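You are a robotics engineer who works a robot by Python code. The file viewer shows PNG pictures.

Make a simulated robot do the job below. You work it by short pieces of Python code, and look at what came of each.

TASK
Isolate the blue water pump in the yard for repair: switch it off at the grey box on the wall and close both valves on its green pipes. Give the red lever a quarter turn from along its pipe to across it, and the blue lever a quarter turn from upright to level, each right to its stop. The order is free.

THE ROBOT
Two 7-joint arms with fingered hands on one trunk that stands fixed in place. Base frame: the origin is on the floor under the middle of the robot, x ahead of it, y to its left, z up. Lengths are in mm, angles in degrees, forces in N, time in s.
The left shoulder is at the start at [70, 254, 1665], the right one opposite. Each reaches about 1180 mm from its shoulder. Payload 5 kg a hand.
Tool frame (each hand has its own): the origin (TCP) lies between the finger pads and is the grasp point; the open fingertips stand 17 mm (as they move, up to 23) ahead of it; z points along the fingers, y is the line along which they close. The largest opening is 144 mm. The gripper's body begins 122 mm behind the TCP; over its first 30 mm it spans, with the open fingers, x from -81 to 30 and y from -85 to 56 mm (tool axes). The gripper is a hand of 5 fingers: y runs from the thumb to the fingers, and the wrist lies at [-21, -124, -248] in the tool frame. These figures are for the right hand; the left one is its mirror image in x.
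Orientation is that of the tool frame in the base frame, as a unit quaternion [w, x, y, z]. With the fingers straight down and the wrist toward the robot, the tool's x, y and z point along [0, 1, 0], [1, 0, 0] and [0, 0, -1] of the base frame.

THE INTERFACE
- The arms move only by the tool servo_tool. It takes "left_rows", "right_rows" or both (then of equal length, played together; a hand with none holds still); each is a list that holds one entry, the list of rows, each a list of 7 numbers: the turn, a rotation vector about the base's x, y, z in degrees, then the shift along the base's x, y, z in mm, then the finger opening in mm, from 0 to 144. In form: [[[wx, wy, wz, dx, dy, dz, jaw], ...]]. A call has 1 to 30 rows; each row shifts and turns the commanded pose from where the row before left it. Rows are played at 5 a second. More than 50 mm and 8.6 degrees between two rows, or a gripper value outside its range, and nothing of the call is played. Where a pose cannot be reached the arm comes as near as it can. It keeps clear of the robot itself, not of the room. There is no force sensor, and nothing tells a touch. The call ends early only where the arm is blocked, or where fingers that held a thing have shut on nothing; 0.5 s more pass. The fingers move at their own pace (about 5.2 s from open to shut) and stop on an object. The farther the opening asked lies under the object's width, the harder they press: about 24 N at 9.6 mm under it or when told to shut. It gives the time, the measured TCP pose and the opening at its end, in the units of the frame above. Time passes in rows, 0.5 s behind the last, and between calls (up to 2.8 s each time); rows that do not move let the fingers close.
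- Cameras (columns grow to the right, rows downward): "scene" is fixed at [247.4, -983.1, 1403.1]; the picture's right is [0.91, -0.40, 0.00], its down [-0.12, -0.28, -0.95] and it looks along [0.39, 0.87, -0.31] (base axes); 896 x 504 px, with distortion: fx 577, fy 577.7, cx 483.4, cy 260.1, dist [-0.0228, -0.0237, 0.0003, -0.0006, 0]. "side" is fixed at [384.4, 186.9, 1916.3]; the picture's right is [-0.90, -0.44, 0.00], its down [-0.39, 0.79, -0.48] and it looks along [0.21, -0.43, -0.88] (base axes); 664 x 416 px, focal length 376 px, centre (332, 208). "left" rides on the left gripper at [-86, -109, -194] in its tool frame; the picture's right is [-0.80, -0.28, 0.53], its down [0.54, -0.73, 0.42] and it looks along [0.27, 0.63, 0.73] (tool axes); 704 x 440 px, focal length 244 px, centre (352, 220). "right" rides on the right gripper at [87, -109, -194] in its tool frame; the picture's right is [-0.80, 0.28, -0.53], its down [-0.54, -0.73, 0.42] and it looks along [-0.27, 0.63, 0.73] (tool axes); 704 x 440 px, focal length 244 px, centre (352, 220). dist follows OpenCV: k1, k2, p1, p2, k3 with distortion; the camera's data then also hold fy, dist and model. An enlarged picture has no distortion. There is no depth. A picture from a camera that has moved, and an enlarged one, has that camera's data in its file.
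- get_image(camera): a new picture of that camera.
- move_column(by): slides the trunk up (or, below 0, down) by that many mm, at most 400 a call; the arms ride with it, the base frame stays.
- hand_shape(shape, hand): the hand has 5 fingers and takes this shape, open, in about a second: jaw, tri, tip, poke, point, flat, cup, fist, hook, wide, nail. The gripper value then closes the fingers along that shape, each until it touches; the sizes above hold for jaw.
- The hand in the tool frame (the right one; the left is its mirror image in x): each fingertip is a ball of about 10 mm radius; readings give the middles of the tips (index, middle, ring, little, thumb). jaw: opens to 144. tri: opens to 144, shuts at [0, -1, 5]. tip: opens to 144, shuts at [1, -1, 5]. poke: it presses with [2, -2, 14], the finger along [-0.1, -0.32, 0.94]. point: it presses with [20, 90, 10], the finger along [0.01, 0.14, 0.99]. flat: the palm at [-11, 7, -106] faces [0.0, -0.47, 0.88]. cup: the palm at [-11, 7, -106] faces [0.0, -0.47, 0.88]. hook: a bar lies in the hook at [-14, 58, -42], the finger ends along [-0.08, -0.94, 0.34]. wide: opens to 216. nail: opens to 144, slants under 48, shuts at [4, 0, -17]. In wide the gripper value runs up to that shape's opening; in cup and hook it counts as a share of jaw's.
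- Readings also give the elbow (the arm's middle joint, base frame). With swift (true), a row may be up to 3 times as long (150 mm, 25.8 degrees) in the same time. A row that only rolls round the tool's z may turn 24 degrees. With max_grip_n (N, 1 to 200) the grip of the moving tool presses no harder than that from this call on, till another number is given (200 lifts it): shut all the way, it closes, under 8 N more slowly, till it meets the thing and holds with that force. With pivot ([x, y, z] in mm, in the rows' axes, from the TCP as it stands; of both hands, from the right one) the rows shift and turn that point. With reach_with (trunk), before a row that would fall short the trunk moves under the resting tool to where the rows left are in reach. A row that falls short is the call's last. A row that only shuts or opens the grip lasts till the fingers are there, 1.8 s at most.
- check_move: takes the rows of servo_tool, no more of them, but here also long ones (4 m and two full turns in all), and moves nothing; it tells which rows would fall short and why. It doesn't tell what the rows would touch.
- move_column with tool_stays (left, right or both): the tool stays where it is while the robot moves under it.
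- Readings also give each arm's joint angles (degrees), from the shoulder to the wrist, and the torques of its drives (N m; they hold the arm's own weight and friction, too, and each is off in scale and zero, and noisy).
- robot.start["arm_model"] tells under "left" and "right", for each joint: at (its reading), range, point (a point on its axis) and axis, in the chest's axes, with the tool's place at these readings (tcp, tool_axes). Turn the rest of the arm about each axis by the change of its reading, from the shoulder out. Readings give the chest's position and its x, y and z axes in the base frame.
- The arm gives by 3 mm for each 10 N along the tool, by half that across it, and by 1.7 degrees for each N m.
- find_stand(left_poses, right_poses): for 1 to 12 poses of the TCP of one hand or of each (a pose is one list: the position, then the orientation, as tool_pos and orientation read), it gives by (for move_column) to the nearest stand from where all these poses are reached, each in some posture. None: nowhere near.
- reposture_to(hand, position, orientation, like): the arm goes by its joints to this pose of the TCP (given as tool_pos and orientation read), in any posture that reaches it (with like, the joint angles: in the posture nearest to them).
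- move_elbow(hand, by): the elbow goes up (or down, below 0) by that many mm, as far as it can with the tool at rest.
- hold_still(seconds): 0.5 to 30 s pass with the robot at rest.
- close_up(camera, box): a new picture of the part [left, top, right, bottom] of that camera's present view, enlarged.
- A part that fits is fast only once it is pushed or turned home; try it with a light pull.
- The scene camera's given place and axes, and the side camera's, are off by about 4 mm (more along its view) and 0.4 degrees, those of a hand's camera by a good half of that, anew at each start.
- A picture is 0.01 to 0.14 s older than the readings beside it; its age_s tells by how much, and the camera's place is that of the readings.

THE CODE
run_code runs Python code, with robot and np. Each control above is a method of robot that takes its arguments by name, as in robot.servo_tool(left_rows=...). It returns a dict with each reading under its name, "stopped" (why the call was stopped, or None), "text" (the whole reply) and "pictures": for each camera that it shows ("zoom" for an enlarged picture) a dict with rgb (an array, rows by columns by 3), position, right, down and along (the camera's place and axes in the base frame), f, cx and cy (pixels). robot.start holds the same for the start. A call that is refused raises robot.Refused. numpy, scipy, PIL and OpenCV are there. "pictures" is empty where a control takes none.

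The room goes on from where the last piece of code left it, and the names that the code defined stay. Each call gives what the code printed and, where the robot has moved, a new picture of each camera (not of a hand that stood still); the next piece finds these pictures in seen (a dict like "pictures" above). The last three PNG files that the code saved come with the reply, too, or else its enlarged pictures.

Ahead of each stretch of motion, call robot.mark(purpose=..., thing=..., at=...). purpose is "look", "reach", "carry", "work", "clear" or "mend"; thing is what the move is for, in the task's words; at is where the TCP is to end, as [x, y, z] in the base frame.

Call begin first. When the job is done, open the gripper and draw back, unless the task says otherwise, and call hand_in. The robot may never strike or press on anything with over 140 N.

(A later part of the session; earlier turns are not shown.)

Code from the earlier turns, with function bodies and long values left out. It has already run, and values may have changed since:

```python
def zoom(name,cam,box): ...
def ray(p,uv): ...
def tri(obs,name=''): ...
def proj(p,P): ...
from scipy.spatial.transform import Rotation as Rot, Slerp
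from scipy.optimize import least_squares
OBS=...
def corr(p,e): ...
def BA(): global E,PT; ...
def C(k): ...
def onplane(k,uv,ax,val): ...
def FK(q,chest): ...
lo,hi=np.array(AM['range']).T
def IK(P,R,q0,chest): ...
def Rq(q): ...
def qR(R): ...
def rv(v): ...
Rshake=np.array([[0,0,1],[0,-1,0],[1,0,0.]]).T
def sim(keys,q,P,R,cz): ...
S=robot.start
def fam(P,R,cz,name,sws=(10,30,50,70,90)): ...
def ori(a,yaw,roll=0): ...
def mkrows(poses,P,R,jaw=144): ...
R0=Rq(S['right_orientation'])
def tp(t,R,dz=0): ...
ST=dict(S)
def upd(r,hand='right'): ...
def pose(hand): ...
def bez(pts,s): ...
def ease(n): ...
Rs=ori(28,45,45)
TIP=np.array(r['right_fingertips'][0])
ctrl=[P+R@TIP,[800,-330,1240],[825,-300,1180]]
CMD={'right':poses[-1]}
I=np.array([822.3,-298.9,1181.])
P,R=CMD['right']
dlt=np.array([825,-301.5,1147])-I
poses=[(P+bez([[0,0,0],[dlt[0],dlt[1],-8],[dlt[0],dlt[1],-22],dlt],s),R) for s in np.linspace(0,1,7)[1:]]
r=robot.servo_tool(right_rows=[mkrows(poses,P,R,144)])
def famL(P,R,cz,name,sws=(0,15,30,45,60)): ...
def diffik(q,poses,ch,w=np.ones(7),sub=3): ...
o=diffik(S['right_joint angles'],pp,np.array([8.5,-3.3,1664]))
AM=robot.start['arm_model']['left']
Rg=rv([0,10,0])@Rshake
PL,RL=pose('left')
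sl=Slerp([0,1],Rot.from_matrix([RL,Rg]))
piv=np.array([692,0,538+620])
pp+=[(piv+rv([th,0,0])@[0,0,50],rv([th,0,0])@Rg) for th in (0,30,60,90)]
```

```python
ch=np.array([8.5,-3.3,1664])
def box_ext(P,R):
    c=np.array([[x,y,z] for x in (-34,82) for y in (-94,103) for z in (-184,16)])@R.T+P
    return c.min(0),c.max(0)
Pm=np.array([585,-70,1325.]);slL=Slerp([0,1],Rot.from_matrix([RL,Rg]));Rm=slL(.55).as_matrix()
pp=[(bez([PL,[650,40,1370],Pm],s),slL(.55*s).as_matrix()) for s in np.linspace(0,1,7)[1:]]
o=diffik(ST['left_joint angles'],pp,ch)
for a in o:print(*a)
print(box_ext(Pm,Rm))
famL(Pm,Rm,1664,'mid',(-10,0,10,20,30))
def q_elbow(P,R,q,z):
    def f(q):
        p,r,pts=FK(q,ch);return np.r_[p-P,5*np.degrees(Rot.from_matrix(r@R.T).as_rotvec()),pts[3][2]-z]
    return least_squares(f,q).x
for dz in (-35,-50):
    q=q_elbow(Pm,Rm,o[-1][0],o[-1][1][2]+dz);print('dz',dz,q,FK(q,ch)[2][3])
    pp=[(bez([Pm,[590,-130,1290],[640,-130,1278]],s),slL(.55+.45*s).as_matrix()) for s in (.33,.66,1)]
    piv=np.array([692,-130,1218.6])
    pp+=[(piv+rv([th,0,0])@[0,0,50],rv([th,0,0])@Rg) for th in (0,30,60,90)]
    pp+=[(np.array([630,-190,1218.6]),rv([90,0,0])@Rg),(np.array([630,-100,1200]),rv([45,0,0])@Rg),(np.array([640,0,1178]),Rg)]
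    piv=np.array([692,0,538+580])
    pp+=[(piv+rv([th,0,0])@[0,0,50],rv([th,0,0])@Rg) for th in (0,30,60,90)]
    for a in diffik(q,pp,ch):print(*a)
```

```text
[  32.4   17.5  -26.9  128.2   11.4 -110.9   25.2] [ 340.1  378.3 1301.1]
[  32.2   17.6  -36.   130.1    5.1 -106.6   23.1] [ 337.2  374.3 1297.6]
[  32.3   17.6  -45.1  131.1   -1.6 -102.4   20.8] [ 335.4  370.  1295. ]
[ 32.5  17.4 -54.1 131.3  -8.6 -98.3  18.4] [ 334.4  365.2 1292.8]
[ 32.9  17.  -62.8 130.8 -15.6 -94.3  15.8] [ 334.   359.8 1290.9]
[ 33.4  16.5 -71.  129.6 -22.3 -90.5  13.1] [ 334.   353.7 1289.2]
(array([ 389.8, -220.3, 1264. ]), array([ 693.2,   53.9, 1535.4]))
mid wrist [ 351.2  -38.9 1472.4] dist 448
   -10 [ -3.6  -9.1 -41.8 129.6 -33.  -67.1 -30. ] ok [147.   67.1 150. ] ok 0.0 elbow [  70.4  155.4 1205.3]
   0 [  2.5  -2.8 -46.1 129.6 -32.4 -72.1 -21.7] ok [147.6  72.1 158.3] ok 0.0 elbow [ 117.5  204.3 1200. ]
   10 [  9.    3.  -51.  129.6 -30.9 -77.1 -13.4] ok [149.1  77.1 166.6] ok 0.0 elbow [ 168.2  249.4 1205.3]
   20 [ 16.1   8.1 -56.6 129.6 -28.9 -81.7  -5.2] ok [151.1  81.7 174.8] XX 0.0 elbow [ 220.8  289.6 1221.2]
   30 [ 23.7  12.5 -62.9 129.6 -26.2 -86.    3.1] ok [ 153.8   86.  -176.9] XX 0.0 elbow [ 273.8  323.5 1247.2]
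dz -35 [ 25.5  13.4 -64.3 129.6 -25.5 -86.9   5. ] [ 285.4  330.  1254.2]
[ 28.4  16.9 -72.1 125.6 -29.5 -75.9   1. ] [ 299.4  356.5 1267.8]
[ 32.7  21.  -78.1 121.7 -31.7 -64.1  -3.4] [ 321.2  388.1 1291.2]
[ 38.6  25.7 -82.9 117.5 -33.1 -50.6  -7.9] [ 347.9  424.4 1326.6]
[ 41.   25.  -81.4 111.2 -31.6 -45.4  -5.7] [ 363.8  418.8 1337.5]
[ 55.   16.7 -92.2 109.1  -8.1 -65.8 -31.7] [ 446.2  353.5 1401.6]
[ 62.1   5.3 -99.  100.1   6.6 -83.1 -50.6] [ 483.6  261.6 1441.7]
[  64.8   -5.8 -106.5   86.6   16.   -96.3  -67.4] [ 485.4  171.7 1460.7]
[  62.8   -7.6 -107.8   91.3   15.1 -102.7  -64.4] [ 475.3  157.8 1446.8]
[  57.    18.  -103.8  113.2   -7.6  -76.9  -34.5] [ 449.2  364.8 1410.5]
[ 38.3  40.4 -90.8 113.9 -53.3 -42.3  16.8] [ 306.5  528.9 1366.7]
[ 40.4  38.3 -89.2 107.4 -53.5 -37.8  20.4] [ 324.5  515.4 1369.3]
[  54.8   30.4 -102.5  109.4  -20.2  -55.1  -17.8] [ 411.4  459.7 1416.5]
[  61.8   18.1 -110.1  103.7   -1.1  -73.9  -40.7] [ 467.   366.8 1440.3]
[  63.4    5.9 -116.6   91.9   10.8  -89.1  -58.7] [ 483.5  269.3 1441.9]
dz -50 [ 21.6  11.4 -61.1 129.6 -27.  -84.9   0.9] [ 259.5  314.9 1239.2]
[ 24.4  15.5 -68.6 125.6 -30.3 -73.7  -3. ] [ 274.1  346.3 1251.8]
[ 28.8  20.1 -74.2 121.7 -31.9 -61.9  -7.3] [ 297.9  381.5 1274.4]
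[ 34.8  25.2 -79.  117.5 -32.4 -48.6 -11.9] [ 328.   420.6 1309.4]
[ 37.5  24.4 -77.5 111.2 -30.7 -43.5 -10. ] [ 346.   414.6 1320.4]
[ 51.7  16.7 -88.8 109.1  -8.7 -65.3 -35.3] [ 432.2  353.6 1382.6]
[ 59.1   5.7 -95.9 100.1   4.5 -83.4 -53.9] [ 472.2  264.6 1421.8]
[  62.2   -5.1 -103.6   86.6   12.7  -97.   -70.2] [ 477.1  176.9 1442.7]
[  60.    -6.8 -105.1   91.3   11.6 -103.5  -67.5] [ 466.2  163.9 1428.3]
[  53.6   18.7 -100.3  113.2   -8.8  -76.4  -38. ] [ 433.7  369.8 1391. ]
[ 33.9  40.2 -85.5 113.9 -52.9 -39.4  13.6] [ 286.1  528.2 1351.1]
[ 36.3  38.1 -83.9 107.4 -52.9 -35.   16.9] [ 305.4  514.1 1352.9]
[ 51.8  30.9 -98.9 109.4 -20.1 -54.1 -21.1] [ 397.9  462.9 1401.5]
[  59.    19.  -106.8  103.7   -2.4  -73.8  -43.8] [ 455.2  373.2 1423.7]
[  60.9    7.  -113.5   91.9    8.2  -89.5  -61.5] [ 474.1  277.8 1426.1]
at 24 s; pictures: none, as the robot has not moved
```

```python
sm=.8
Pm=np.array([590,-135,1290.]);Rm=slL(sm).as_matrix();ctrlL=[PL,[650,-20,1370],Pm]
pp=[(bez(ctrlL,s),slL(sm*s).as_matrix()) for s in np.linspace(0,1,7)[1:]]
o=diffik(ST['left_joint angles'],pp,ch)
for a in o:print(*a)
print(box_ext(Pm,Rm))
for dz in (-80,-95):
    q=q_elbow(Pm,Rm,o[-1][0],o[-1][1][2]+dz);print('dz',dz,q,FK(q,ch)[2][3])
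    pp=[(bez([Pm,[610,-130,1283],[650,-130,1276]],s),slL(sm+(1-sm)*s).as_matrix()) for s in (.5,1)]
    piv=np.array([692,-130,1218.6])
    pp+=[(piv+rv([th,0,0])@[0,0,50],rv([th,0,0])@Rg) for th in (0,30,60,90)]
    pp+=[(np.array([630,-190,1218.6]),rv([90,0,0])@Rg),(np.array([630,-100,1200]),rv([45,0,0])@Rg),(np.array([640,0,1178]),Rg)]
    piv=np.array([692,0,538+580])
    pp+=[(piv+rv([th,0,0])@[0,0,50],rv([th,0,0])@Rg) for th in (0,30,60,90)]
    for a in diffik(q,pp,ch):print(*a)
AM=robot.start['arm_model']['right']
PR,RR=CMD['right'];Rpark=ori(20,40,35);slR=Slerp([0,1],Rot.from_matrix([RR,Rpark]))
t0=PR+RR@TIP;ctrlR=[t0,t0+[-45,-20,45],[730,-450,1230]]
pp=[tp(bez(ctrlR,s),slR(s).as_matrix()) for s in np.linspace(0,1,5)[1:]]
for a in diffik(ST['right_joint angles'],pp,ch):print('R',*a)
print(pp[-1][0],'cam',pp[-1][0]+pp[-1][1]@[87,-109,-194])
AM=robot.start['arm_model']['left']
tri([('right0',(231,259)),('left0',(596,203)),('side0',(279,207))],'cable bend')
```

```text
[  32.8   17.6  -30.6  128.7    9.1 -109.    24. ] [ 342.1  376.8 1302.1]
[  33.2   17.7  -43.   130.1    0.4 -102.3   20.3] [ 341.6  372.3 1300.2]
[ 33.8  17.9 -54.8 129.8  -8.5 -95.3  16.3] [ 341.8  368.9 1299.3]
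[ 34.6  18.1 -65.5 128.2 -16.9 -88.1  12.1] [ 342.7  367.2 1299.4]
[ 35.7  18.3 -75.2 125.6 -24.7 -80.6   8. ] [ 344.9  367.3 1301.1]
[ 37.   18.5 -83.8 122.3 -31.7 -73.    4. ] [ 349.2  368.3 1304.7]
(array([ 387.3, -275.3, 1235.9]), array([ 660.8,  -20.9, 1456. ]))
dz -80 [ 16.4  12.9 -64.8 122.3 -34.3 -60.8 -16.2] [ 217.7  325.8 1224.7]
[ 20.9  18.3 -66.9 120.2 -31.8 -52.5 -19.3] [ 247.3  369.1 1245.3]
[ 26.5  22.8 -69.2 116.3 -29.3 -43.  -22.4] [ 282.1  403.2 1273.2]
[ 29.2  22.  -68.1 111.2 -27.4 -39.4 -21.3] [ 301.2  397.8 1282.1]
[ 43.9  16.  -80.6 109.1 -10.1 -64.  -44.1] [ 394.7  348.4 1338.6]
[ 51.6   6.  -88.4 100.1  -0.7 -83.7 -61.9] [ 440.1  266.6 1375.4]
[ 55.6  -4.  -96.5  86.6   4.6 -98.1 -77.4] [ 452.5  185.6 1400.2]
[  53.2   -5.4  -98.5   91.3    3.  -104.4  -75.1] [ 439.3  174.4 1385. ]
[ 45.2  19.5 -91.7 113.2 -11.7 -74.9 -46.7] [ 392.6  375.8 1345.8]
[ 23.3  38.7 -72.6 113.9 -50.4 -32.4   4.1] [ 234.4  518.7 1313.8]
[ 26.2  36.4 -71.2 107.4 -49.8 -28.1   6.4] [ 257.5  503.3 1314. ]
[ 44.9  31.3 -90.6 109.4 -19.6 -52.  -28.6] [ 366.4  466.1 1368.8]
[ 52.6  20.4 -99.3 103.7  -5.2 -73.3 -50.8] [ 426.4  383.2 1387.3]
[  55.2    9.  -106.5   91.9    2.5  -90.1  -68. ] [ 450.   293.  1391.1]
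dz -95 [ 10.6   9.9 -59.5 122.3 -34.1 -56.9 -22.9] [ 175.7  302.8 1209.7]
[ 15.4  15.8 -61.4 120.2 -30.6 -49.2 -26.3] [ 210.2  350.  1226.9]
[ 21.5  20.7 -63.7 116.3 -26.9 -40.4 -29.7] [ 251.5  388.5 1253. ]
[ 24.5  20.  -62.7 111.2 -24.7 -37.1 -28.8] [ 273.9  383.4 1261.9]
[ 39.1  15.  -75.6 109.1 -10.9 -63.1 -49.7] [ 369.4  341.1 1313.3]
[ 47.    5.7 -83.7 100.1  -4.  -83.5 -66.9] [ 417.6  264.1 1348.6]
[ 51.4  -3.6 -92.1  86.6  -0.5 -98.2 -81.9] [ 434.4  187.9 1375.2]
[  48.9   -4.9  -94.4   91.3   -2.4 -104.4  -79.9] [ 419.5  178.  1359.7]
[ 40.   19.4 -86.3 113.2 -13.3 -73.7 -52.1] [ 365.1  375.2 1319.9]
[ 17.1  36.8 -65.  113.9 -47.2 -28.1  -3.3] [ 202.1  507.  1292.2]
[ 20.6  34.5 -63.9 107.4 -46.  -24.1  -1.7] [ 228.8  491.4 1292.2]
[ 40.9  31.2 -85.8 109.4 -19.2 -50.7 -33. ] [ 347.6  465.3 1350.5]
[ 48.8  20.8 -94.9 103.7  -6.7 -72.9 -54.7] [ 408.5  386.3 1367.2]
[  51.9    9.9 -102.3   91.9   -0.8  -90.2  -71.6] [ 434.5  299.3 1371.7]
R [  16.    59.5  -41.1  102.4 -148.2   21.5 -125.4] [ 168.1 -646.  1425.8]
R [  14.8   66.   -41.   106.1 -145.9   21.  -125.3] [ 151.2 -672.7 1468.6]
R [  14.    74.1  -41.9  108.4 -141.9   17.7 -126.1] [ 133.1 -698.1 1526. ]
R [  15.2   83.2  -46.   108.7 -133.7   11.5 -130.9] [ 115.5 -716.1 1595.2]
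[ 646.3 -474.6 1202.2] cam [ 486.  -456.1 1378.4]
cable bend [ 875.1 -347.3  642.7] res [ 9.5 17.5 10.7]
at 24 s; pictures: none, as the robot has not moved
```

```python
robot.mark(purpose='reach',thing='red lever',at=[692,-130,869])
r=robot.hand_shape(shape='tri',hand='left');upd(r,'left');print(r['left_fingertips'])
PL,RL=pose('left');slL=Slerp([0,1],Rot.from_matrix([RL,Rg]));ctrlL=[PL,[650,-20,1370],Pm]
def trap(n,k=3):
    v=np.array([min(1,(i+1)/(k+1),(n-i)/(k+1)) for i in range(n)]);return np.minimum(np.cumsum(v)/v.sum(),1)
n=16
pl=[(bez(ctrlL,s),slL(sm*s).as_matrix()) for s in trap(n)]
ctrlR=[t0,t0+[-45,-20,50],[735,-430,1215]]
pr=[tp(bez(ctrlR,s),slR(s).as_matrix()) for s in list(trap(10))+[1]*(n-10)]
r=robot.servo_tool(left_rows=[mkrows(pl,PL,RL,56)],right_rows=[mkrows(pr,PR,RR,144)]);upd(r,'left');upd(r,'right')
CMD['left']=pl[-1];CMD['right']=pr[-1];print(r['left_fingertips'])
zoom('d_sw4','side',[225,110,295,160])
```

```text
t 25.4 stopped None tcp [ 667.   185.6 1399.2] w 142.0 q [32.7, 17.7, -17.8, 126.4, 17.0, -115.5, 27.3] elbow [340.0, 387.2, 1304.2] 
 tau [30.4, 7.15, 8.84, 8.98, -0.74, 1.8, 0.13] 
 index [ 747.7  173.8 1393.8] thumb [ 584.2  185.6 1395.5] chest [8.3, -2.1, 1665.4]
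[[-12.0, 80.7, 5.3], [12.7, 81.0, 6.5], [36.1, -11.2, -71.7], [52.4, -13.5, -79.5], [0.2, -82.8, 3.8]]
t 29.8 stopped None tcp [ 590.1 -133.3 1288.4] w 56.5 q [36.0, 19.0, -82.8, 123.3, -32.0, -72.8, 2.8] elbow [342.7, 374.2, 1300.7] 
 tau [22.65, -3.3, 13.74, 13.66, -2.88, 0.69, 0.34] 
 index [ 600.5 -170.8 1282.8] thumb [ 582.9  -95.4 1279.2] chest [6.5, -4.6, 1665.1]
   left joints allow a turn about the tool's z of [170.0, -100.0]
   right joints allow a turn about the tool's z of [350.0, 0.0]
t 29.8 stopped None tcp [ 648.5 -455.  1188.4] w 136.4 q [10.3, 80.7, -40.5, 110.3, -142.4, 14.2, -124.4] elbow [114.4, -716.7, 1574.4] 
 tau [20.9, 31.13, 19.02, 5.45, -0.27, -2.11, 0.08] 
 index [ 731.6 -431.  1215.9] thumb [ 679.3 -440.7 1241.2] chest [6.5, -4.6, 1665.1]
   left joints allow a turn about the tool's z of [170.0, -100.0]
   right joints allow a turn about the tool's z of [350.0, 0.0]
[[-11.5, 37.3, 4.7], [12.6, 38.8, 4.9], [34.6, -9.9, -77.2], [52.1, -12.0, -87.3], [-0.6, -39.4, 4.2]]
d_sw4 (416, 664, 3) {'position': array([ 384.4,  186.9, 1916.3]), 'right': array([-0.9, -0.4,  0. ]), 'down': array([-0.4,  0.8, -0.5]), 'along': array([ 0.2, -0.4, -0.9]), 'f': 3125.9, 'cx': 931.0, 'cy': 815.4, 'age_s': 0.074}
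at 30 s; pictures: scene, right, left, side, d_sw4.png
```

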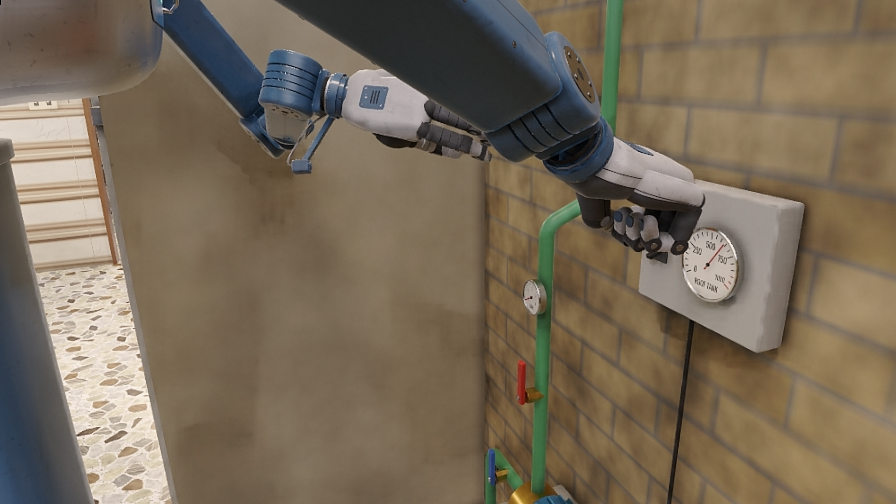

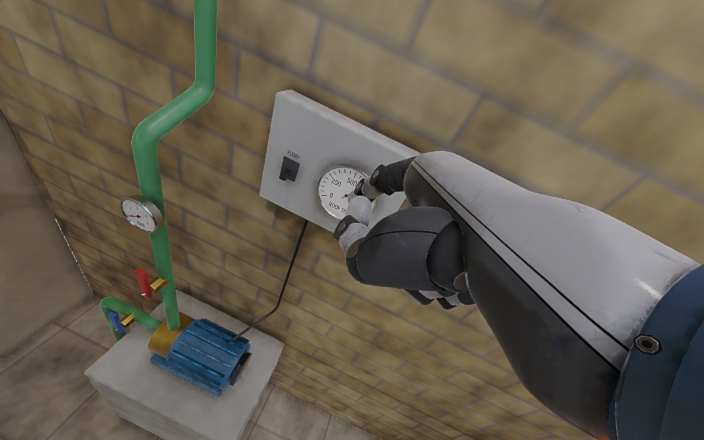

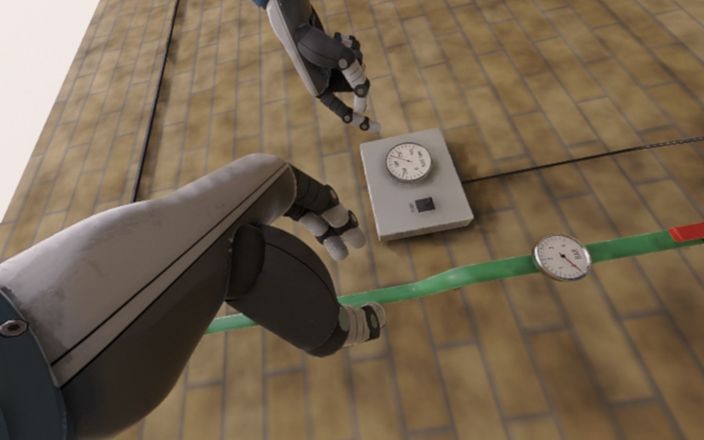

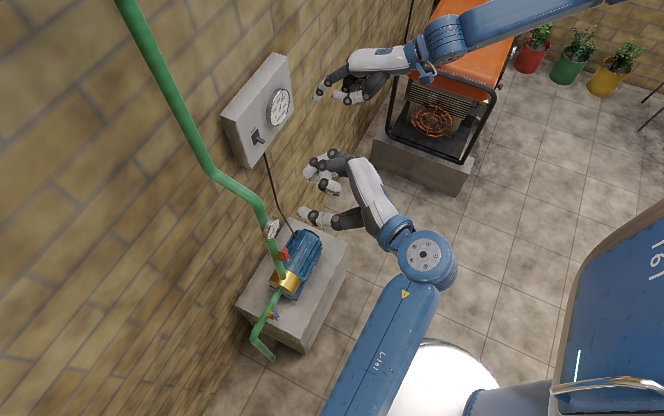

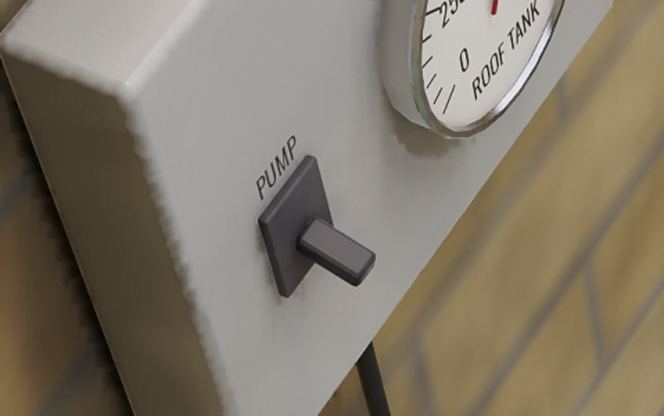

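```python
robot.mark(purpose='reach',thing='red lever',at=[692,-130,869])
r=robot.move_elbow(hand='left',by=-92);upd(r,'left')
r=robot.move_column(by=-400);upd(r,'left');print(r['right_tool_pos'],r['trunk travel left (down, up)'])
```

```text
t 31.6 stopped None tcp [ 590.  -132.9 1288.6] w 56.5 q [11.3, 10.8, -59.8, 123.4, -33.6, -57.6, -22.5] elbow [177.8, 311.7, 1210.4] 
 tau [16.44, -8.69, 6.93, 17.4, -1.74, 2.09, 0.46] 
 index [ 600.4 -170.4 1283. ] thumb [ 582.8  -95.  1279.4] chest [4.8, -4.8, 1664.6]
t 37.0 stopped None tcp [ 590.6 -131.2  890.5] w 56.5 q [11.3, 10.7, -59.9, 123.2, -33.7, -57.6, -22.4] elbow [180.1, 310.8, 808.1] 
 tau [16.89, -8.21, 6.6, 17.63, -1.65, 2.01, 0.32] 
 index [ 601.1 -168.7  884.9] thumb [583.3 -93.4 881.2] chest [4.5, -3.6, 1263.2]
[648.1, -454.7, 789.1] [-363.0, 577.0]
at 37 s; pictures: scene, right, left, side
```

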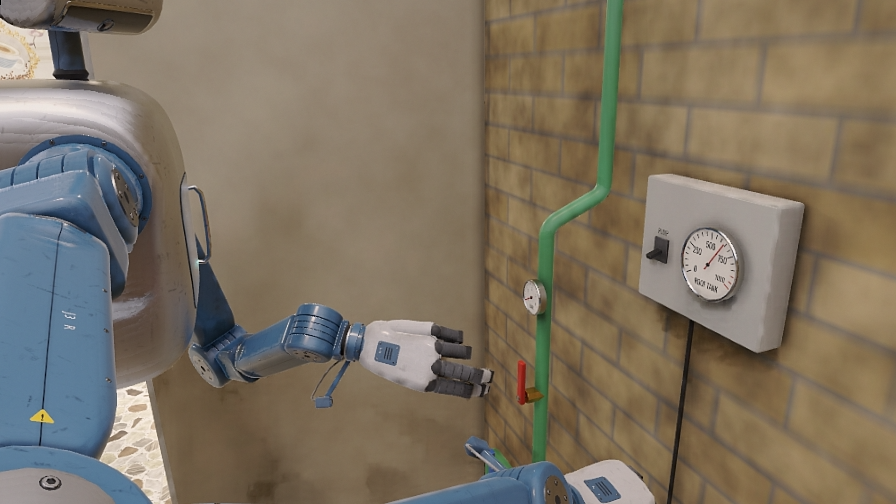

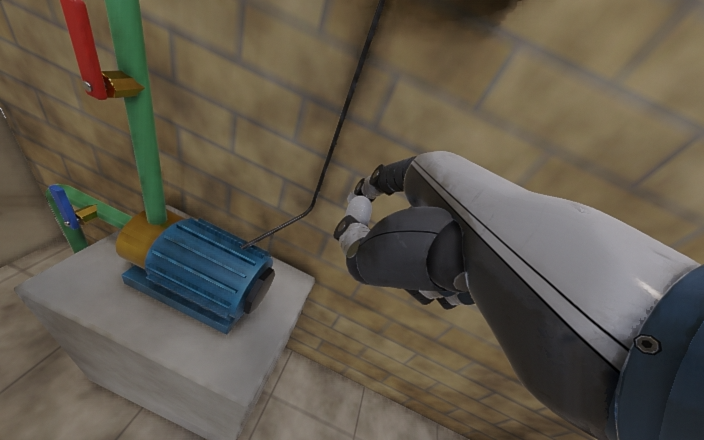

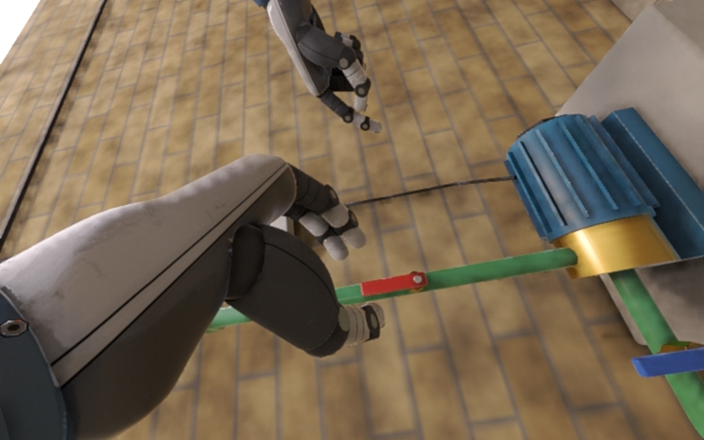

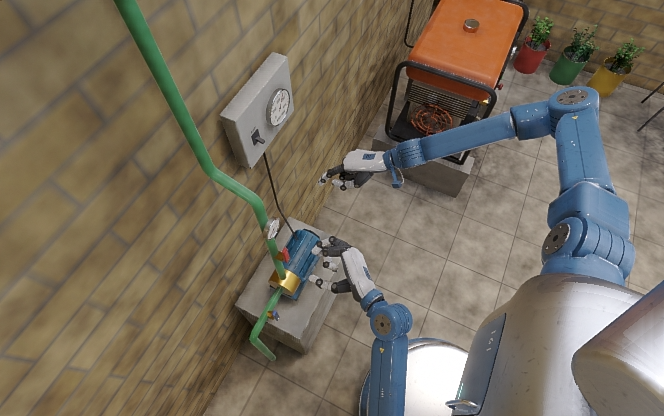

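```python
zoom('l_red2','left',[350,255,440,315])
zoom('r_red2','right',[40,40,160,115])
zoom('r_blue2','right',[20,175,120,240])
for k,ns in (('l_red2',('redpin','redtop')),('r_red2',('redpin',)),('r_blue2',('bluepin','bluetop','bbt'))):
    for n in ns: print(k,n,proj(C(k),PT[n]))
```

```text
l_red2 (440, 704, 3) {'position': array([357.2, -87.5, 872.1]), 'right': array([ 0.1,  0.2, -1. ]), 'down': array([0.4, 0.9, 0.2]), 'along': array([ 0.9, -0.4,  0.1]), 'f': 1785.5, 'cx': 36.7, 'cy': -256.7, 'age_s': 0.048}
r_red2 (440, 704, 3) {'position': array([ 485.6, -434.8,  964.2]), 'right': array([ 0.3, -0.9,  0.4]), 'down': array([-0.5, -0.4, -0.7]), 'along': array([ 0.8,  0. , -0.6]), 'f': 1428.4, 'cx': 1830.4, 'cy': 1056.0, 'age_s': 0.042}
r_blue2 (440, 704, 3) {'position': array([ 485.6, -434.8,  964.2]), 'right': array([ 0.3, -0.9,  0.4]), 'down': array([-0.5, -0.4, -0.7]), 'along': array([ 0.8,  0. , -0.6]), 'f': 1648.1, 'cx': 2260.9, 'cy': 304.6, 'age_s': 0.042}
l_red2 redpin [527.9 167.7]
l_red2 redtop [119.8 243.7]
r_red2 redpin [282.3 277.7]
r_blue2 bluepin [336.1 337.6]
r_blue2 bluetop [264.5  90.8]
r_blue2 bbt [537.7 203.4]
at 37 s; pictures: l_red2.png, r_red2.png, r_blue2.png
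```

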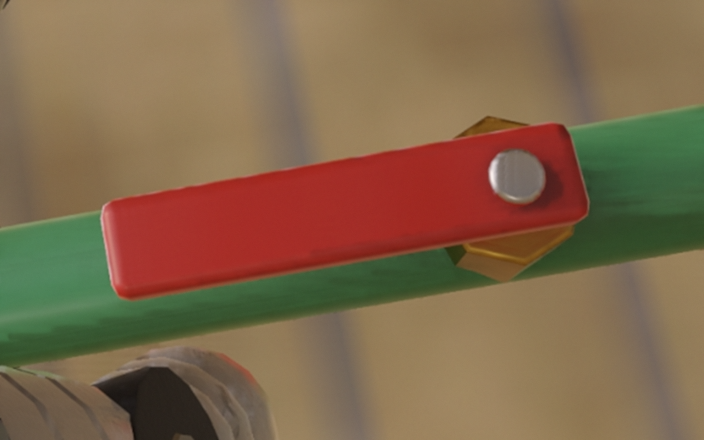

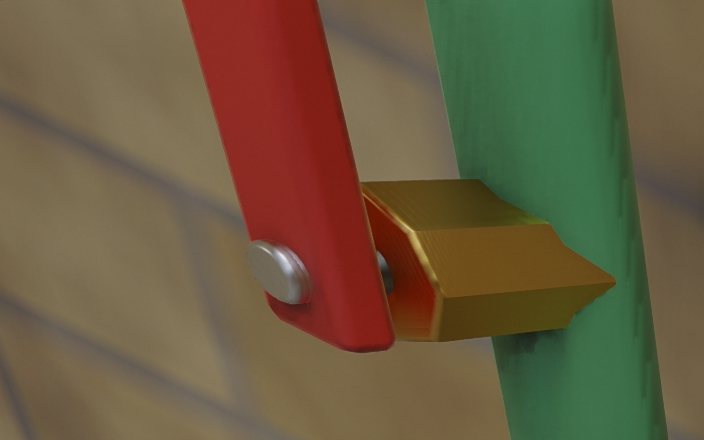

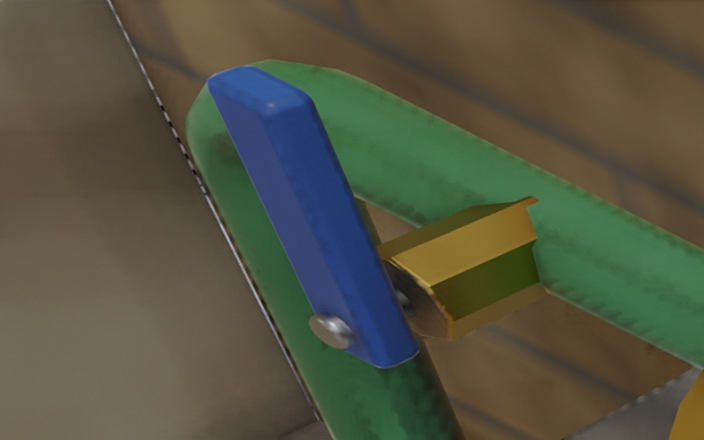

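```python
OBS['redpin']+=[('l_red2',(517,176)),('r_red2',(275,273))]
OBS['redtop']+=[('l_red2',(110,253))]
OBS['bluepin']+=[('r_blue2',(329,332))];OBS['bluetop']+=[('r_blue2',(259,88))];OBS['bbt']+=[('r_blue2',(533,200))]
BA()
pivR=np.array([PT['redtop'][0]-3.5,(PT['redpin'][1]+PT['redtop'][1])/2,PT['redpin'][2]]);RAD=54
def lev(piv,th,R=None,back=0):
    R=Rg if R is None else R
    return piv+rv([th,0,0])@[-back,0,RAD],rv([th,0,0])@R
Pg=lev(pivR,0)[0];print(Pg)
P,R=pose('left');sl=Slerp([0,1],Rot.from_matrix([R,Rg]))
robot.mark(purpose='reach',thing='red lever',at=Pg.tolist())
pl=[(bez([P,Pg+[-70,0,5],Pg],s),sl(min(1,s*1.35)).as_matrix()) for s in trap(9,2)]
r=robot.servo_tool(left_rows=[mkrows(pl,P,R,46)]);upd(r,'left');CMD['left']=pl[-1]
print('ang err',np.degrees(Rot.from_matrix(pose('left')[1]@Rg.T).as_rotvec()))
zoom('l_red3','left',[290,200,450,320])
zoom('s_red3','scene',[480,345,580,425])
zoom('d_red3','side',[250,232,320,282])
```

```text
cost 9.179100564946904
s [-1.96, 1.11, 5.56, -0.06, -0.2, 0.11]
d [-0.52, -0.26, -3.49, -0.11, 0.05, -0.02]
r [2.02, -1.24, -0.68, -0.07, -0.17, -0.19]
l [0.86, -1.09, 1.31, 0.14, -0.09, 0.11]
swtip [ 822.7 -299.5 1148.7]
pTL [ 846.4 -285.3 1158. ]
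pTR [ 846.  -314.6 1158. ]
pBL [ 845.8 -285.5 1120.9]
redpin [ 688.2 -129.6  820.3]
redtop [ 695.4 -129.8  894.5]
bluepin [687.7   0.2 540.9]
bluetop [694.9  -0.  614.9]
bbt [736.9  -0.2 554.4]
[ 691.9 -129.7  874.3]
t 39.3 stopped None tcp [ 693.4 -129.   874.8] w 44.8 q [25.3, 20.4, -62.8, 112.3, -24.0, -37.7, -29.0] elbow [277.8, 386.9, 867.2] 
 tau [24.52, -3.49, 12.62, 16.22, -1.45, 1.72, 0.34] 
 index [ 696.9 -162.2  862.4] thumb [697.1 -94.9 874. ] chest [5.4, -2.9, 1264.2]
   left joints allow a turn about the tool's z of [170.0, -30.0]
ang err [ 0.1  0.2 -0.2]
l_red3 (440, 704, 3) {'position': array([487.9, -20.3, 823.1]), 'right': array([ 0.4,  0.3, -0.9]), 'down': array([0.5, 0.7, 0.5]), 'along': array([ 0.8, -0.6,  0.1]), 'f': 892.7, 'cx': 286.0, 'cy': 73.3, 'age_s': 0.019}
s_red3 (506, 896, 3) {'position': array([ 247.4, -983.1, 1403.1]), 'right': array([ 0.9, -0.4,  0. ]), 'down': array([-0.1, -0.3, -1. ]), 'along': array([ 0.4,  0.9, -0.3]), 'f': 3634.6, 'cx': 153.6, 'cy': -534.7, 'age_s': 0.052}
d_red3 (416, 664, 3) {'position': array([ 384.4,  186.9, 1916.3]), 'right': array([-0.9, -0.4,  0. ]), 'down': array([-0.4,  0.8, -0.5]), 'along': array([ 0.2, -0.4, -0.9]), 'f': 3125.9, 'cx': 723.0, 'cy': -199.7, 'age_s': 0.09}
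at 39 s; pictures: scene, left, side, l_red3.png, s_red3.png, d_red3.png
```

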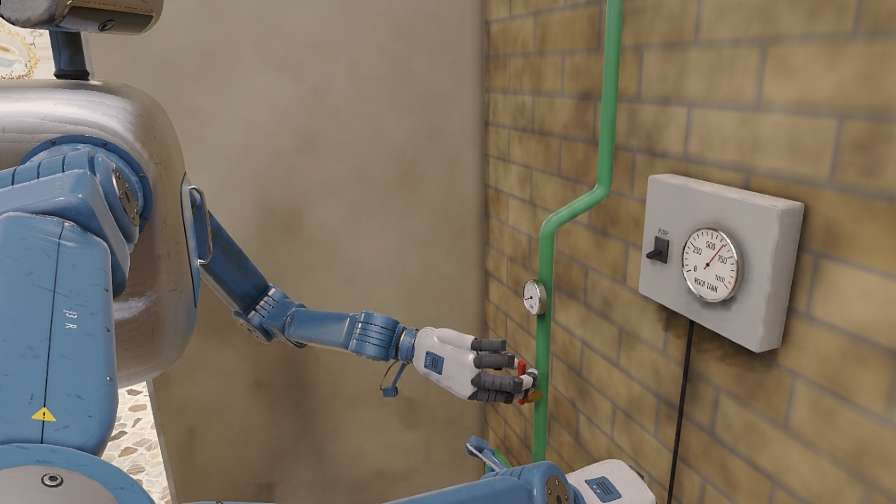

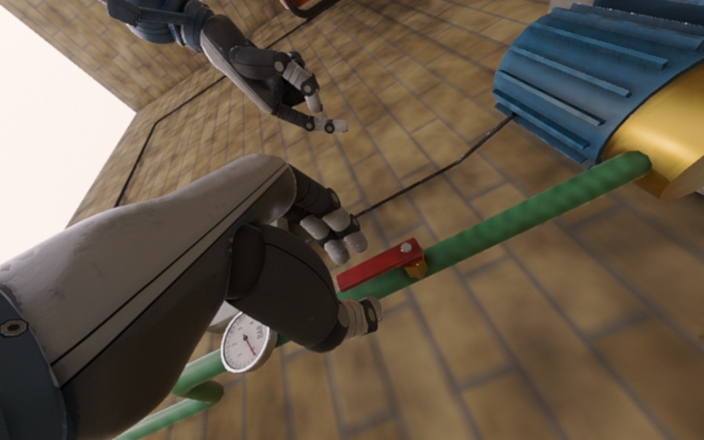

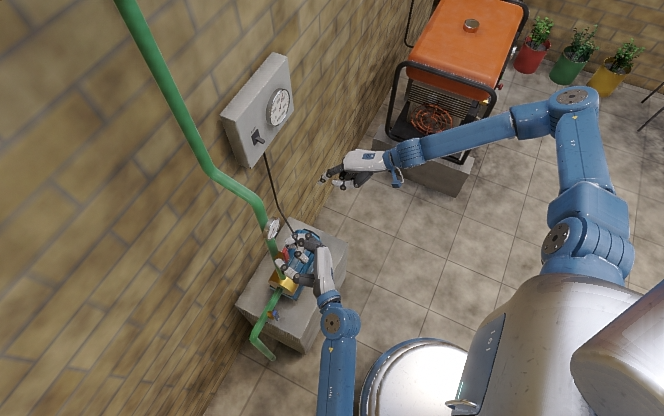

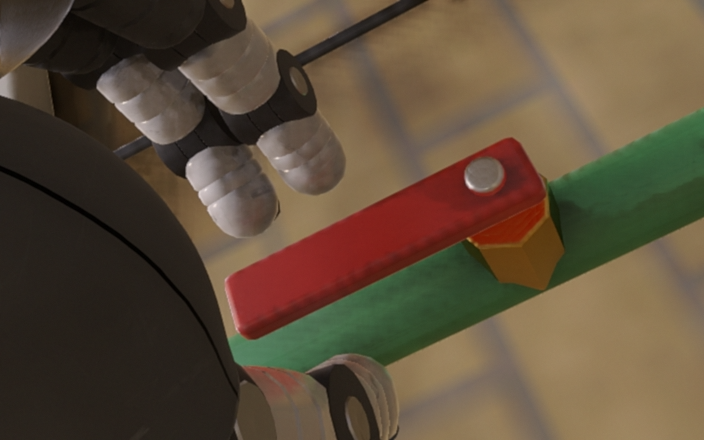

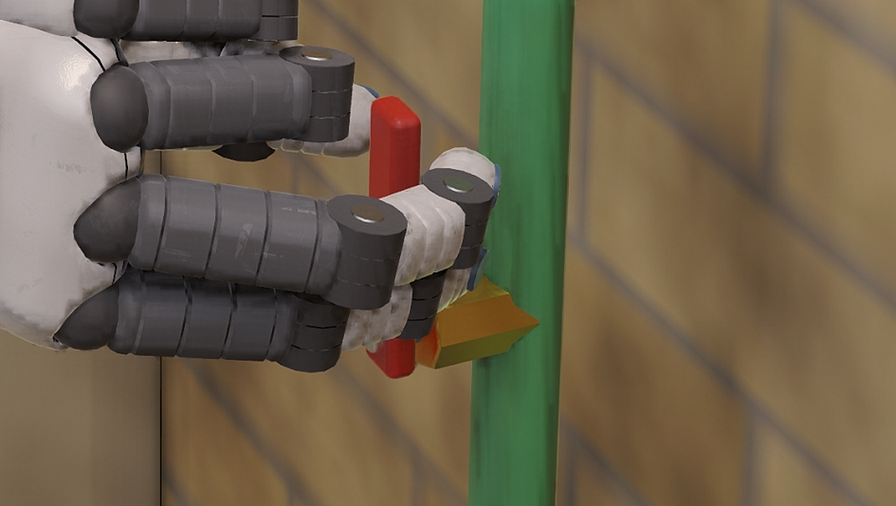

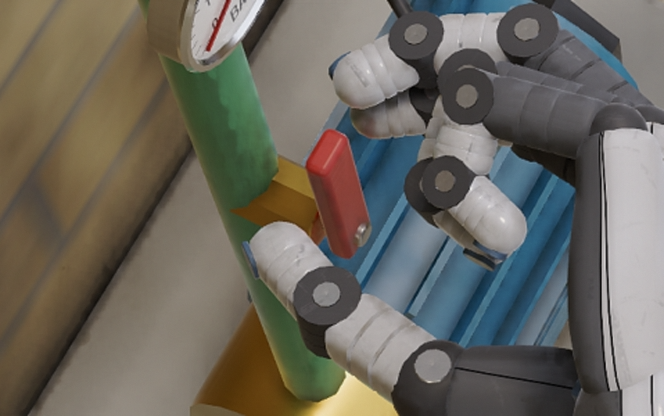

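```python
robot.mark(purpose='work',thing='red lever',at=lev(pivR,90)[0].tolist())
P,R=CMD['left'];P=(P+pose('left')[0])/2
r=robot.servo_tool(left_rows=[[[0,0,0,0,0,0,8]]]);upd(r,'left');print(r['left_fingertips'])
pl=[lev(pivR,th) for th in (2,5,8)]
r=robot.servo_tool(left_rows=[mkrows(pl,P,R,8)]);upd(r,'left');CMD['left']=pl[-1];print(r['left_fingertips'])
def err():
    P,R=pose('left');print('pos err',P-CMD['left'][0],'ang err',np.degrees(Rot.from_matrix(R@CMD['left'][1].T).as_rotvec()))
err()
zoom('l_red4','left',[290,200,450,320])
zoom('d_red4','side',[250,232,320,282])
```

```text
t 40.8 stopped None tcp [ 692.1 -129.9  873.8] w 14.0 q [25.3, 20.4, -62.8, 112.2, -24.0, -37.6, -28.9] elbow [277.0, 387.1, 863.3] 
 tau [24.22, -1.34, 13.23, 16.68, -1.55, 1.05, 0.31] 
 index [ 696.1 -145.2  860.5] thumb [ 696.  -111.5  873.6] chest [5.5, -3.3, 1264.2]
   left joints allow a turn about the tool's z of [170.0, -30.0]
[[-12.4, 15.3, 6.3], [12.4, 15.9, 4.5], [34.8, -10.7, -85.9], [51.1, -11.1, -93.9], [0.5, -18.4, 3.8]]
t 41.9 stopped None tcp [ 692.2 -137.4  873.4] w 13.4 q [29.8, 19.8, -66.9, 112.3, -19.8, -45.0, -35.1] elbow [308.3, 381.3, 878.9] 
 tau [23.98, -4.31, 11.64, 15.72, -1.16, 1.69, 0.33] 
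 index [ 696.2 -150.7  858.1] thumb [ 695.9 -118.   875.6] chest [5.5, -3.0, 1264.2]
   left joints allow a turn about the tool's z of [160.0, -40.0]
[[-12.4, 15.3, 6.3], [12.6, 15.7, 4.7], [34.8, -5.4, -93.4], [52.8, -8.5, -99.9], [0.2, -19.5, 3.7]]
pos err [ 0.3 -0.2 -0.4] ang err [-0.1 -0.1 -0.1]
l_red4 (440, 704, 3) {'position': array([487.3, -22.1, 837.7]), 'right': array([ 0.4,  0.4, -0.8]), 'down': array([0.5, 0.7, 0.6]), 'along': array([ 0.8, -0.6,  0. ]), 'f': 892.7, 'cx': 286.0, 'cy': 73.3, 'age_s': 0.028}
d_red4 (416, 664, 3) {'position': array([ 384.4,  186.9, 1916.3]), 'right': array([-0.9, -0.4,  0. ]), 'down': array([-0.4,  0.8, -0.5]), 'along': array([ 0.2, -0.4, -0.9]), 'f': 3125.9, 'cx': 723.0, 'cy': -199.7, 'age_s': 0.099}
at 42 s; pictures: scene, left, side, l_red4.png, d_red4.png
```

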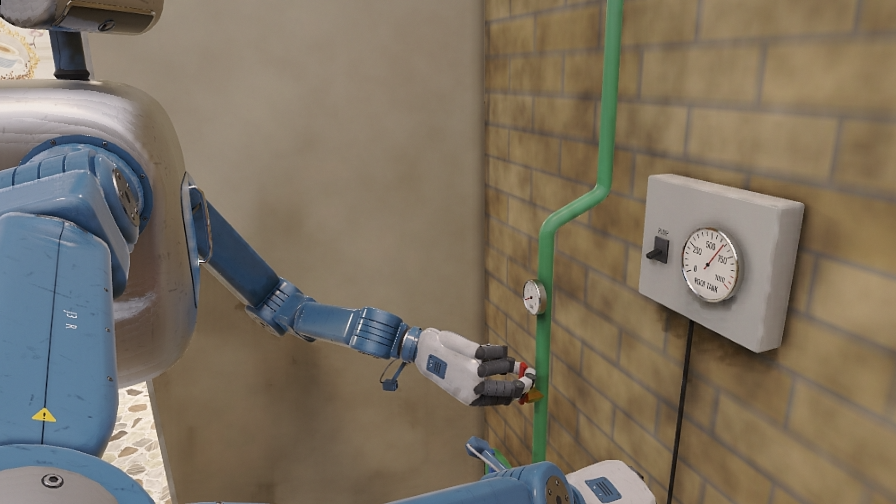

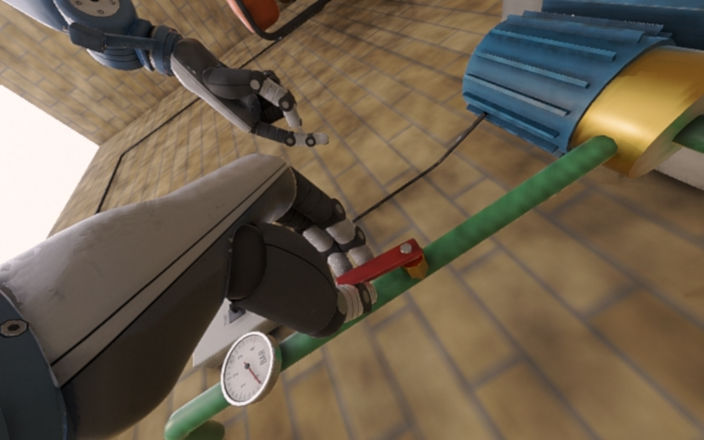

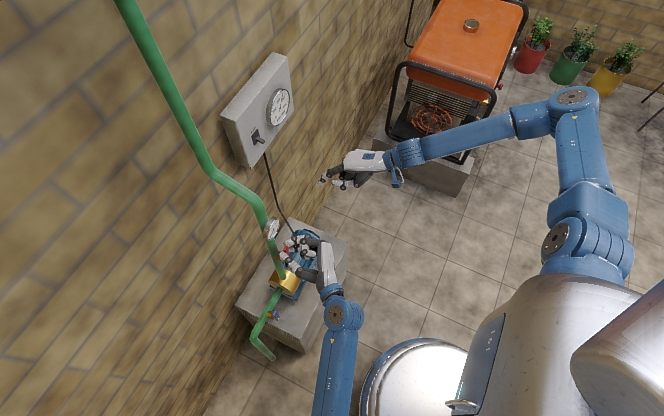

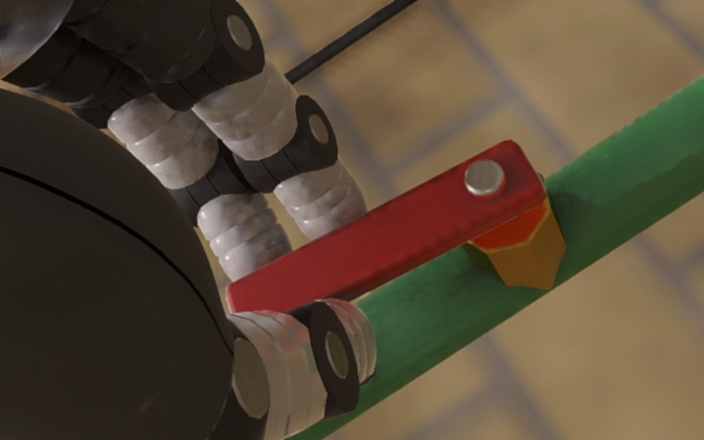

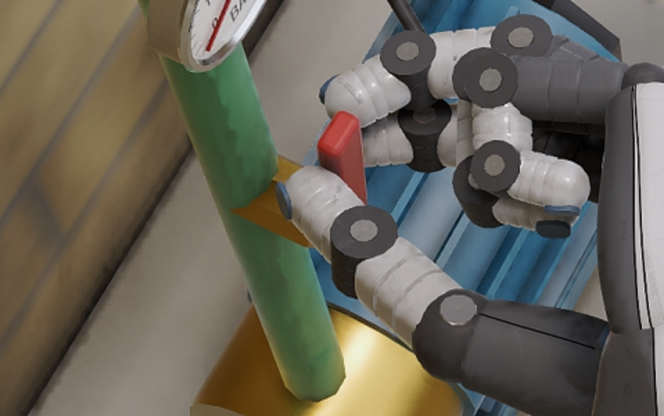

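```python
P,R=CMD['left']
ths=[11,16,22,29,36,43,50,57,64,71,77,82,86,89,91.5,93.5]
pl=[lev(pivR,th) for th in ths]
r=robot.servo_tool(left_rows=[mkrows(pl,P,R,8)]);upd(r,'left');CMD['left']=pl[-1];print(r['left_fingertips']);err()
zoom('l_red5','left',[290,200,450,320])
zoom('r_red5','right',[60,30,200,140])
zoom('s_red5','scene',[480,360,580,440])
```

```text
t 45.6 stopped None tcp [ 692.2 -183.4  818.4] w 12.4 q [52.0, -4.7, -92.6, 85.6, -0.5, -100.2, -84.0] elbow [435.8, 182.2, 977.0] 
 tau [27.79, -13.77, 14.2, 9.2, -1.13, -0.5, 0.02] 
 index [ 696.1 -169.9  804.7] thumb [ 695.7 -182.6  839. ] chest [5.1, -4.1, 1263.3]
   left joints allow a turn about the tool's z of [40.0, -180.0]
[[-11.8, 14.4, 6.1], [12.3, 14.7, 4.9], [34.8, -5.4, -93.4], [52.8, -8.5, -99.9], [-1.4, -20.5, 3.7]]
pos err [0.3 0.2 1.3] ang err [-0.2  0.2 -0.1]
l_red5 (440, 704, 3) {'position': array([ 487.2, -138.2,  930.9]), 'right': array([0.4, 0.9, 0.3]), 'down': array([ 0.5, -0.5,  0.7]), 'along': array([ 0.8, -0.1, -0.6]), 'f': 892.7, 'cx': 286.0, 'cy': 73.3, 'age_s': 0.041}
r_red5 (440, 704, 3) {'position': array([ 487.3, -435.4,  963.9]), 'right': array([ 0.3, -0.9,  0.4]), 'down': array([-0.5, -0.4, -0.7]), 'along': array([ 0.8,  0. , -0.6]), 'f': 973.9, 'cx': 1240.0, 'cy': 760.0, 'age_s': 0.035}
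s_red5 (506, 896, 3) {'position': array([ 247.4, -983.1, 1403.1]), 'right': array([ 0.9, -0.4,  0. ]), 'down': array([-0.1, -0.3, -1. ]), 'along': array([ 0.4,  0.9, -0.3]), 'f': 3630.6, 'cx': 153.7, 'cy': -628.4, 'age_s': 0.107}
at 46 s; pictures: scene, left, side, l_red5.png, r_red5.png, s_red5.png
```

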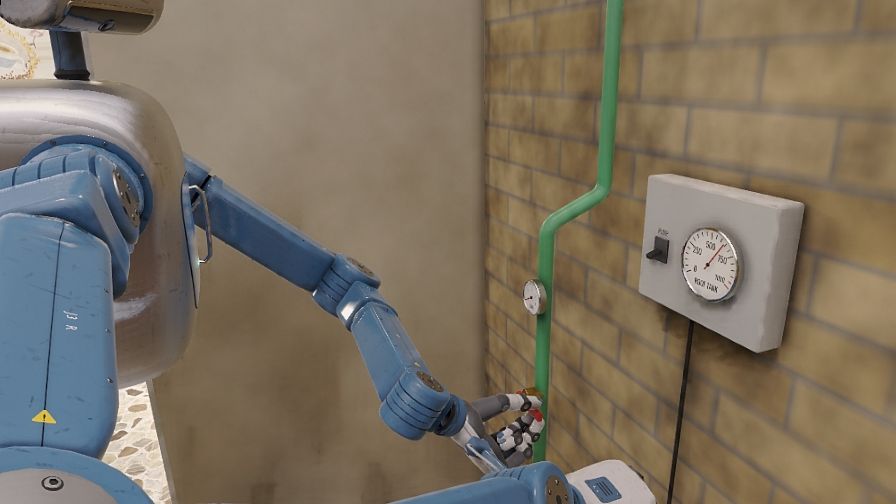

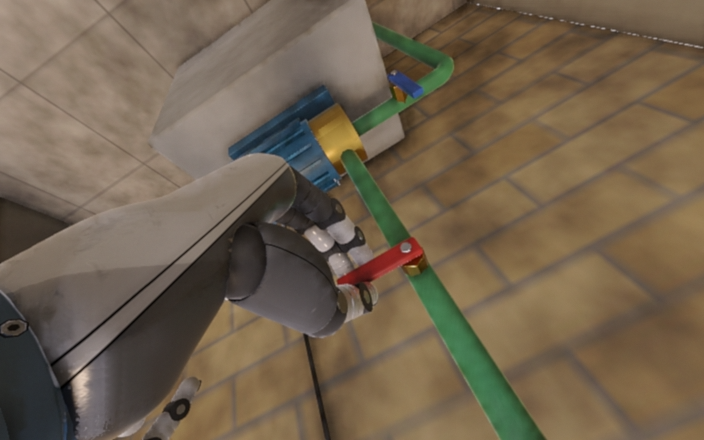

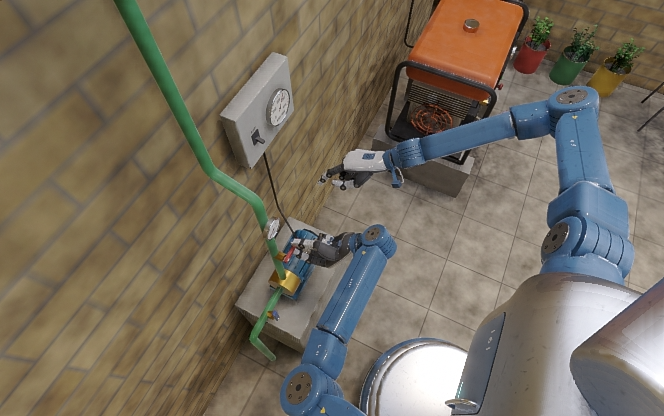

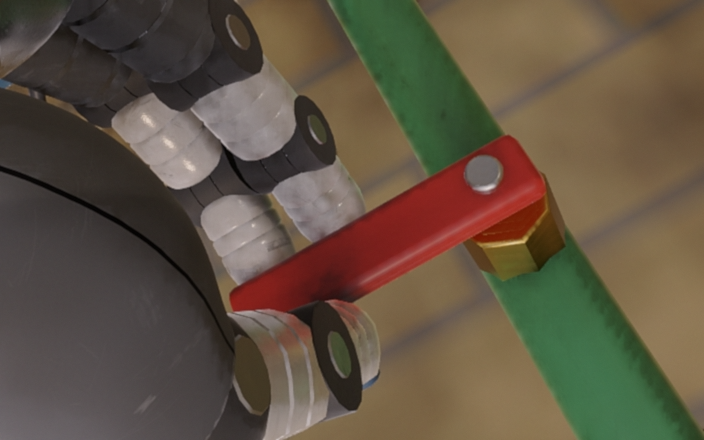

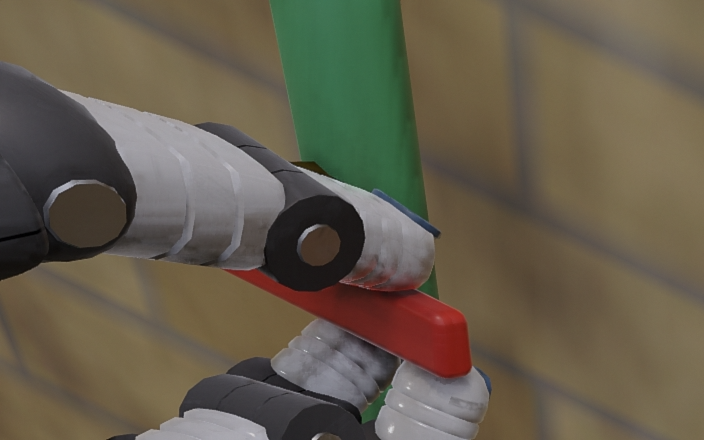

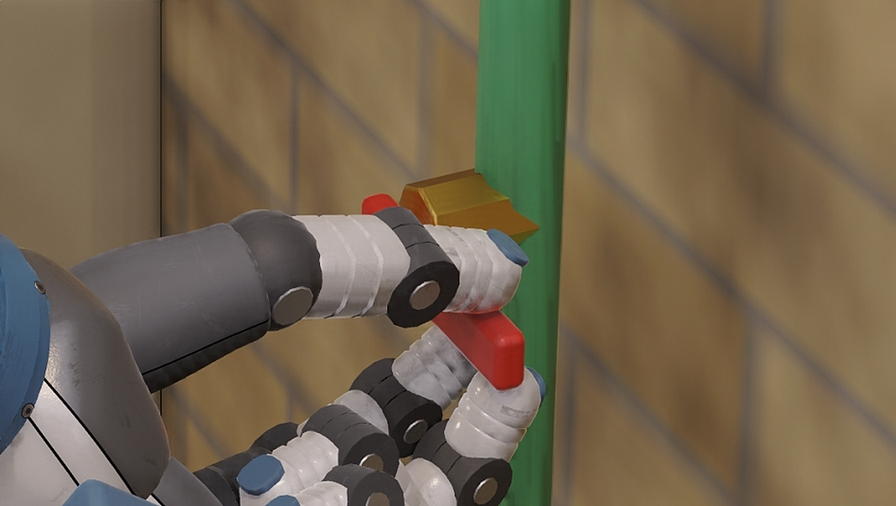

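```python
def ang(a,b): d=b-a;return round(float(np.degrees(np.arctan2(-d[1],d[2]))),1)
T=tri([(C('s_red5'),(510,361)),(C('r_red5'),(455,347))],'tip');print(ang(PT['redpin'],T))
for k,a,b in (('l_red3',(500,140),(232,274)),('l_red4',(500,142),(232,284)),('l_red5',(500,137),(236,288))):
    print(k,ang(onplane(k,a,0,690),onplane(k,b,0,690)))
print('pipe',ang(onplane('l_red5',(362,0),0,737),onplane('l_red5',(640,440),0,737)))
```

```text
tip [ 696.9 -201.5  818.8] res [0.7 0.7]
91.2
l_red3 -0.1
l_red4 6.4
l_red5 89.8
pipe -0.7
at 46 s; pictures: none, as the robot has not moved
```

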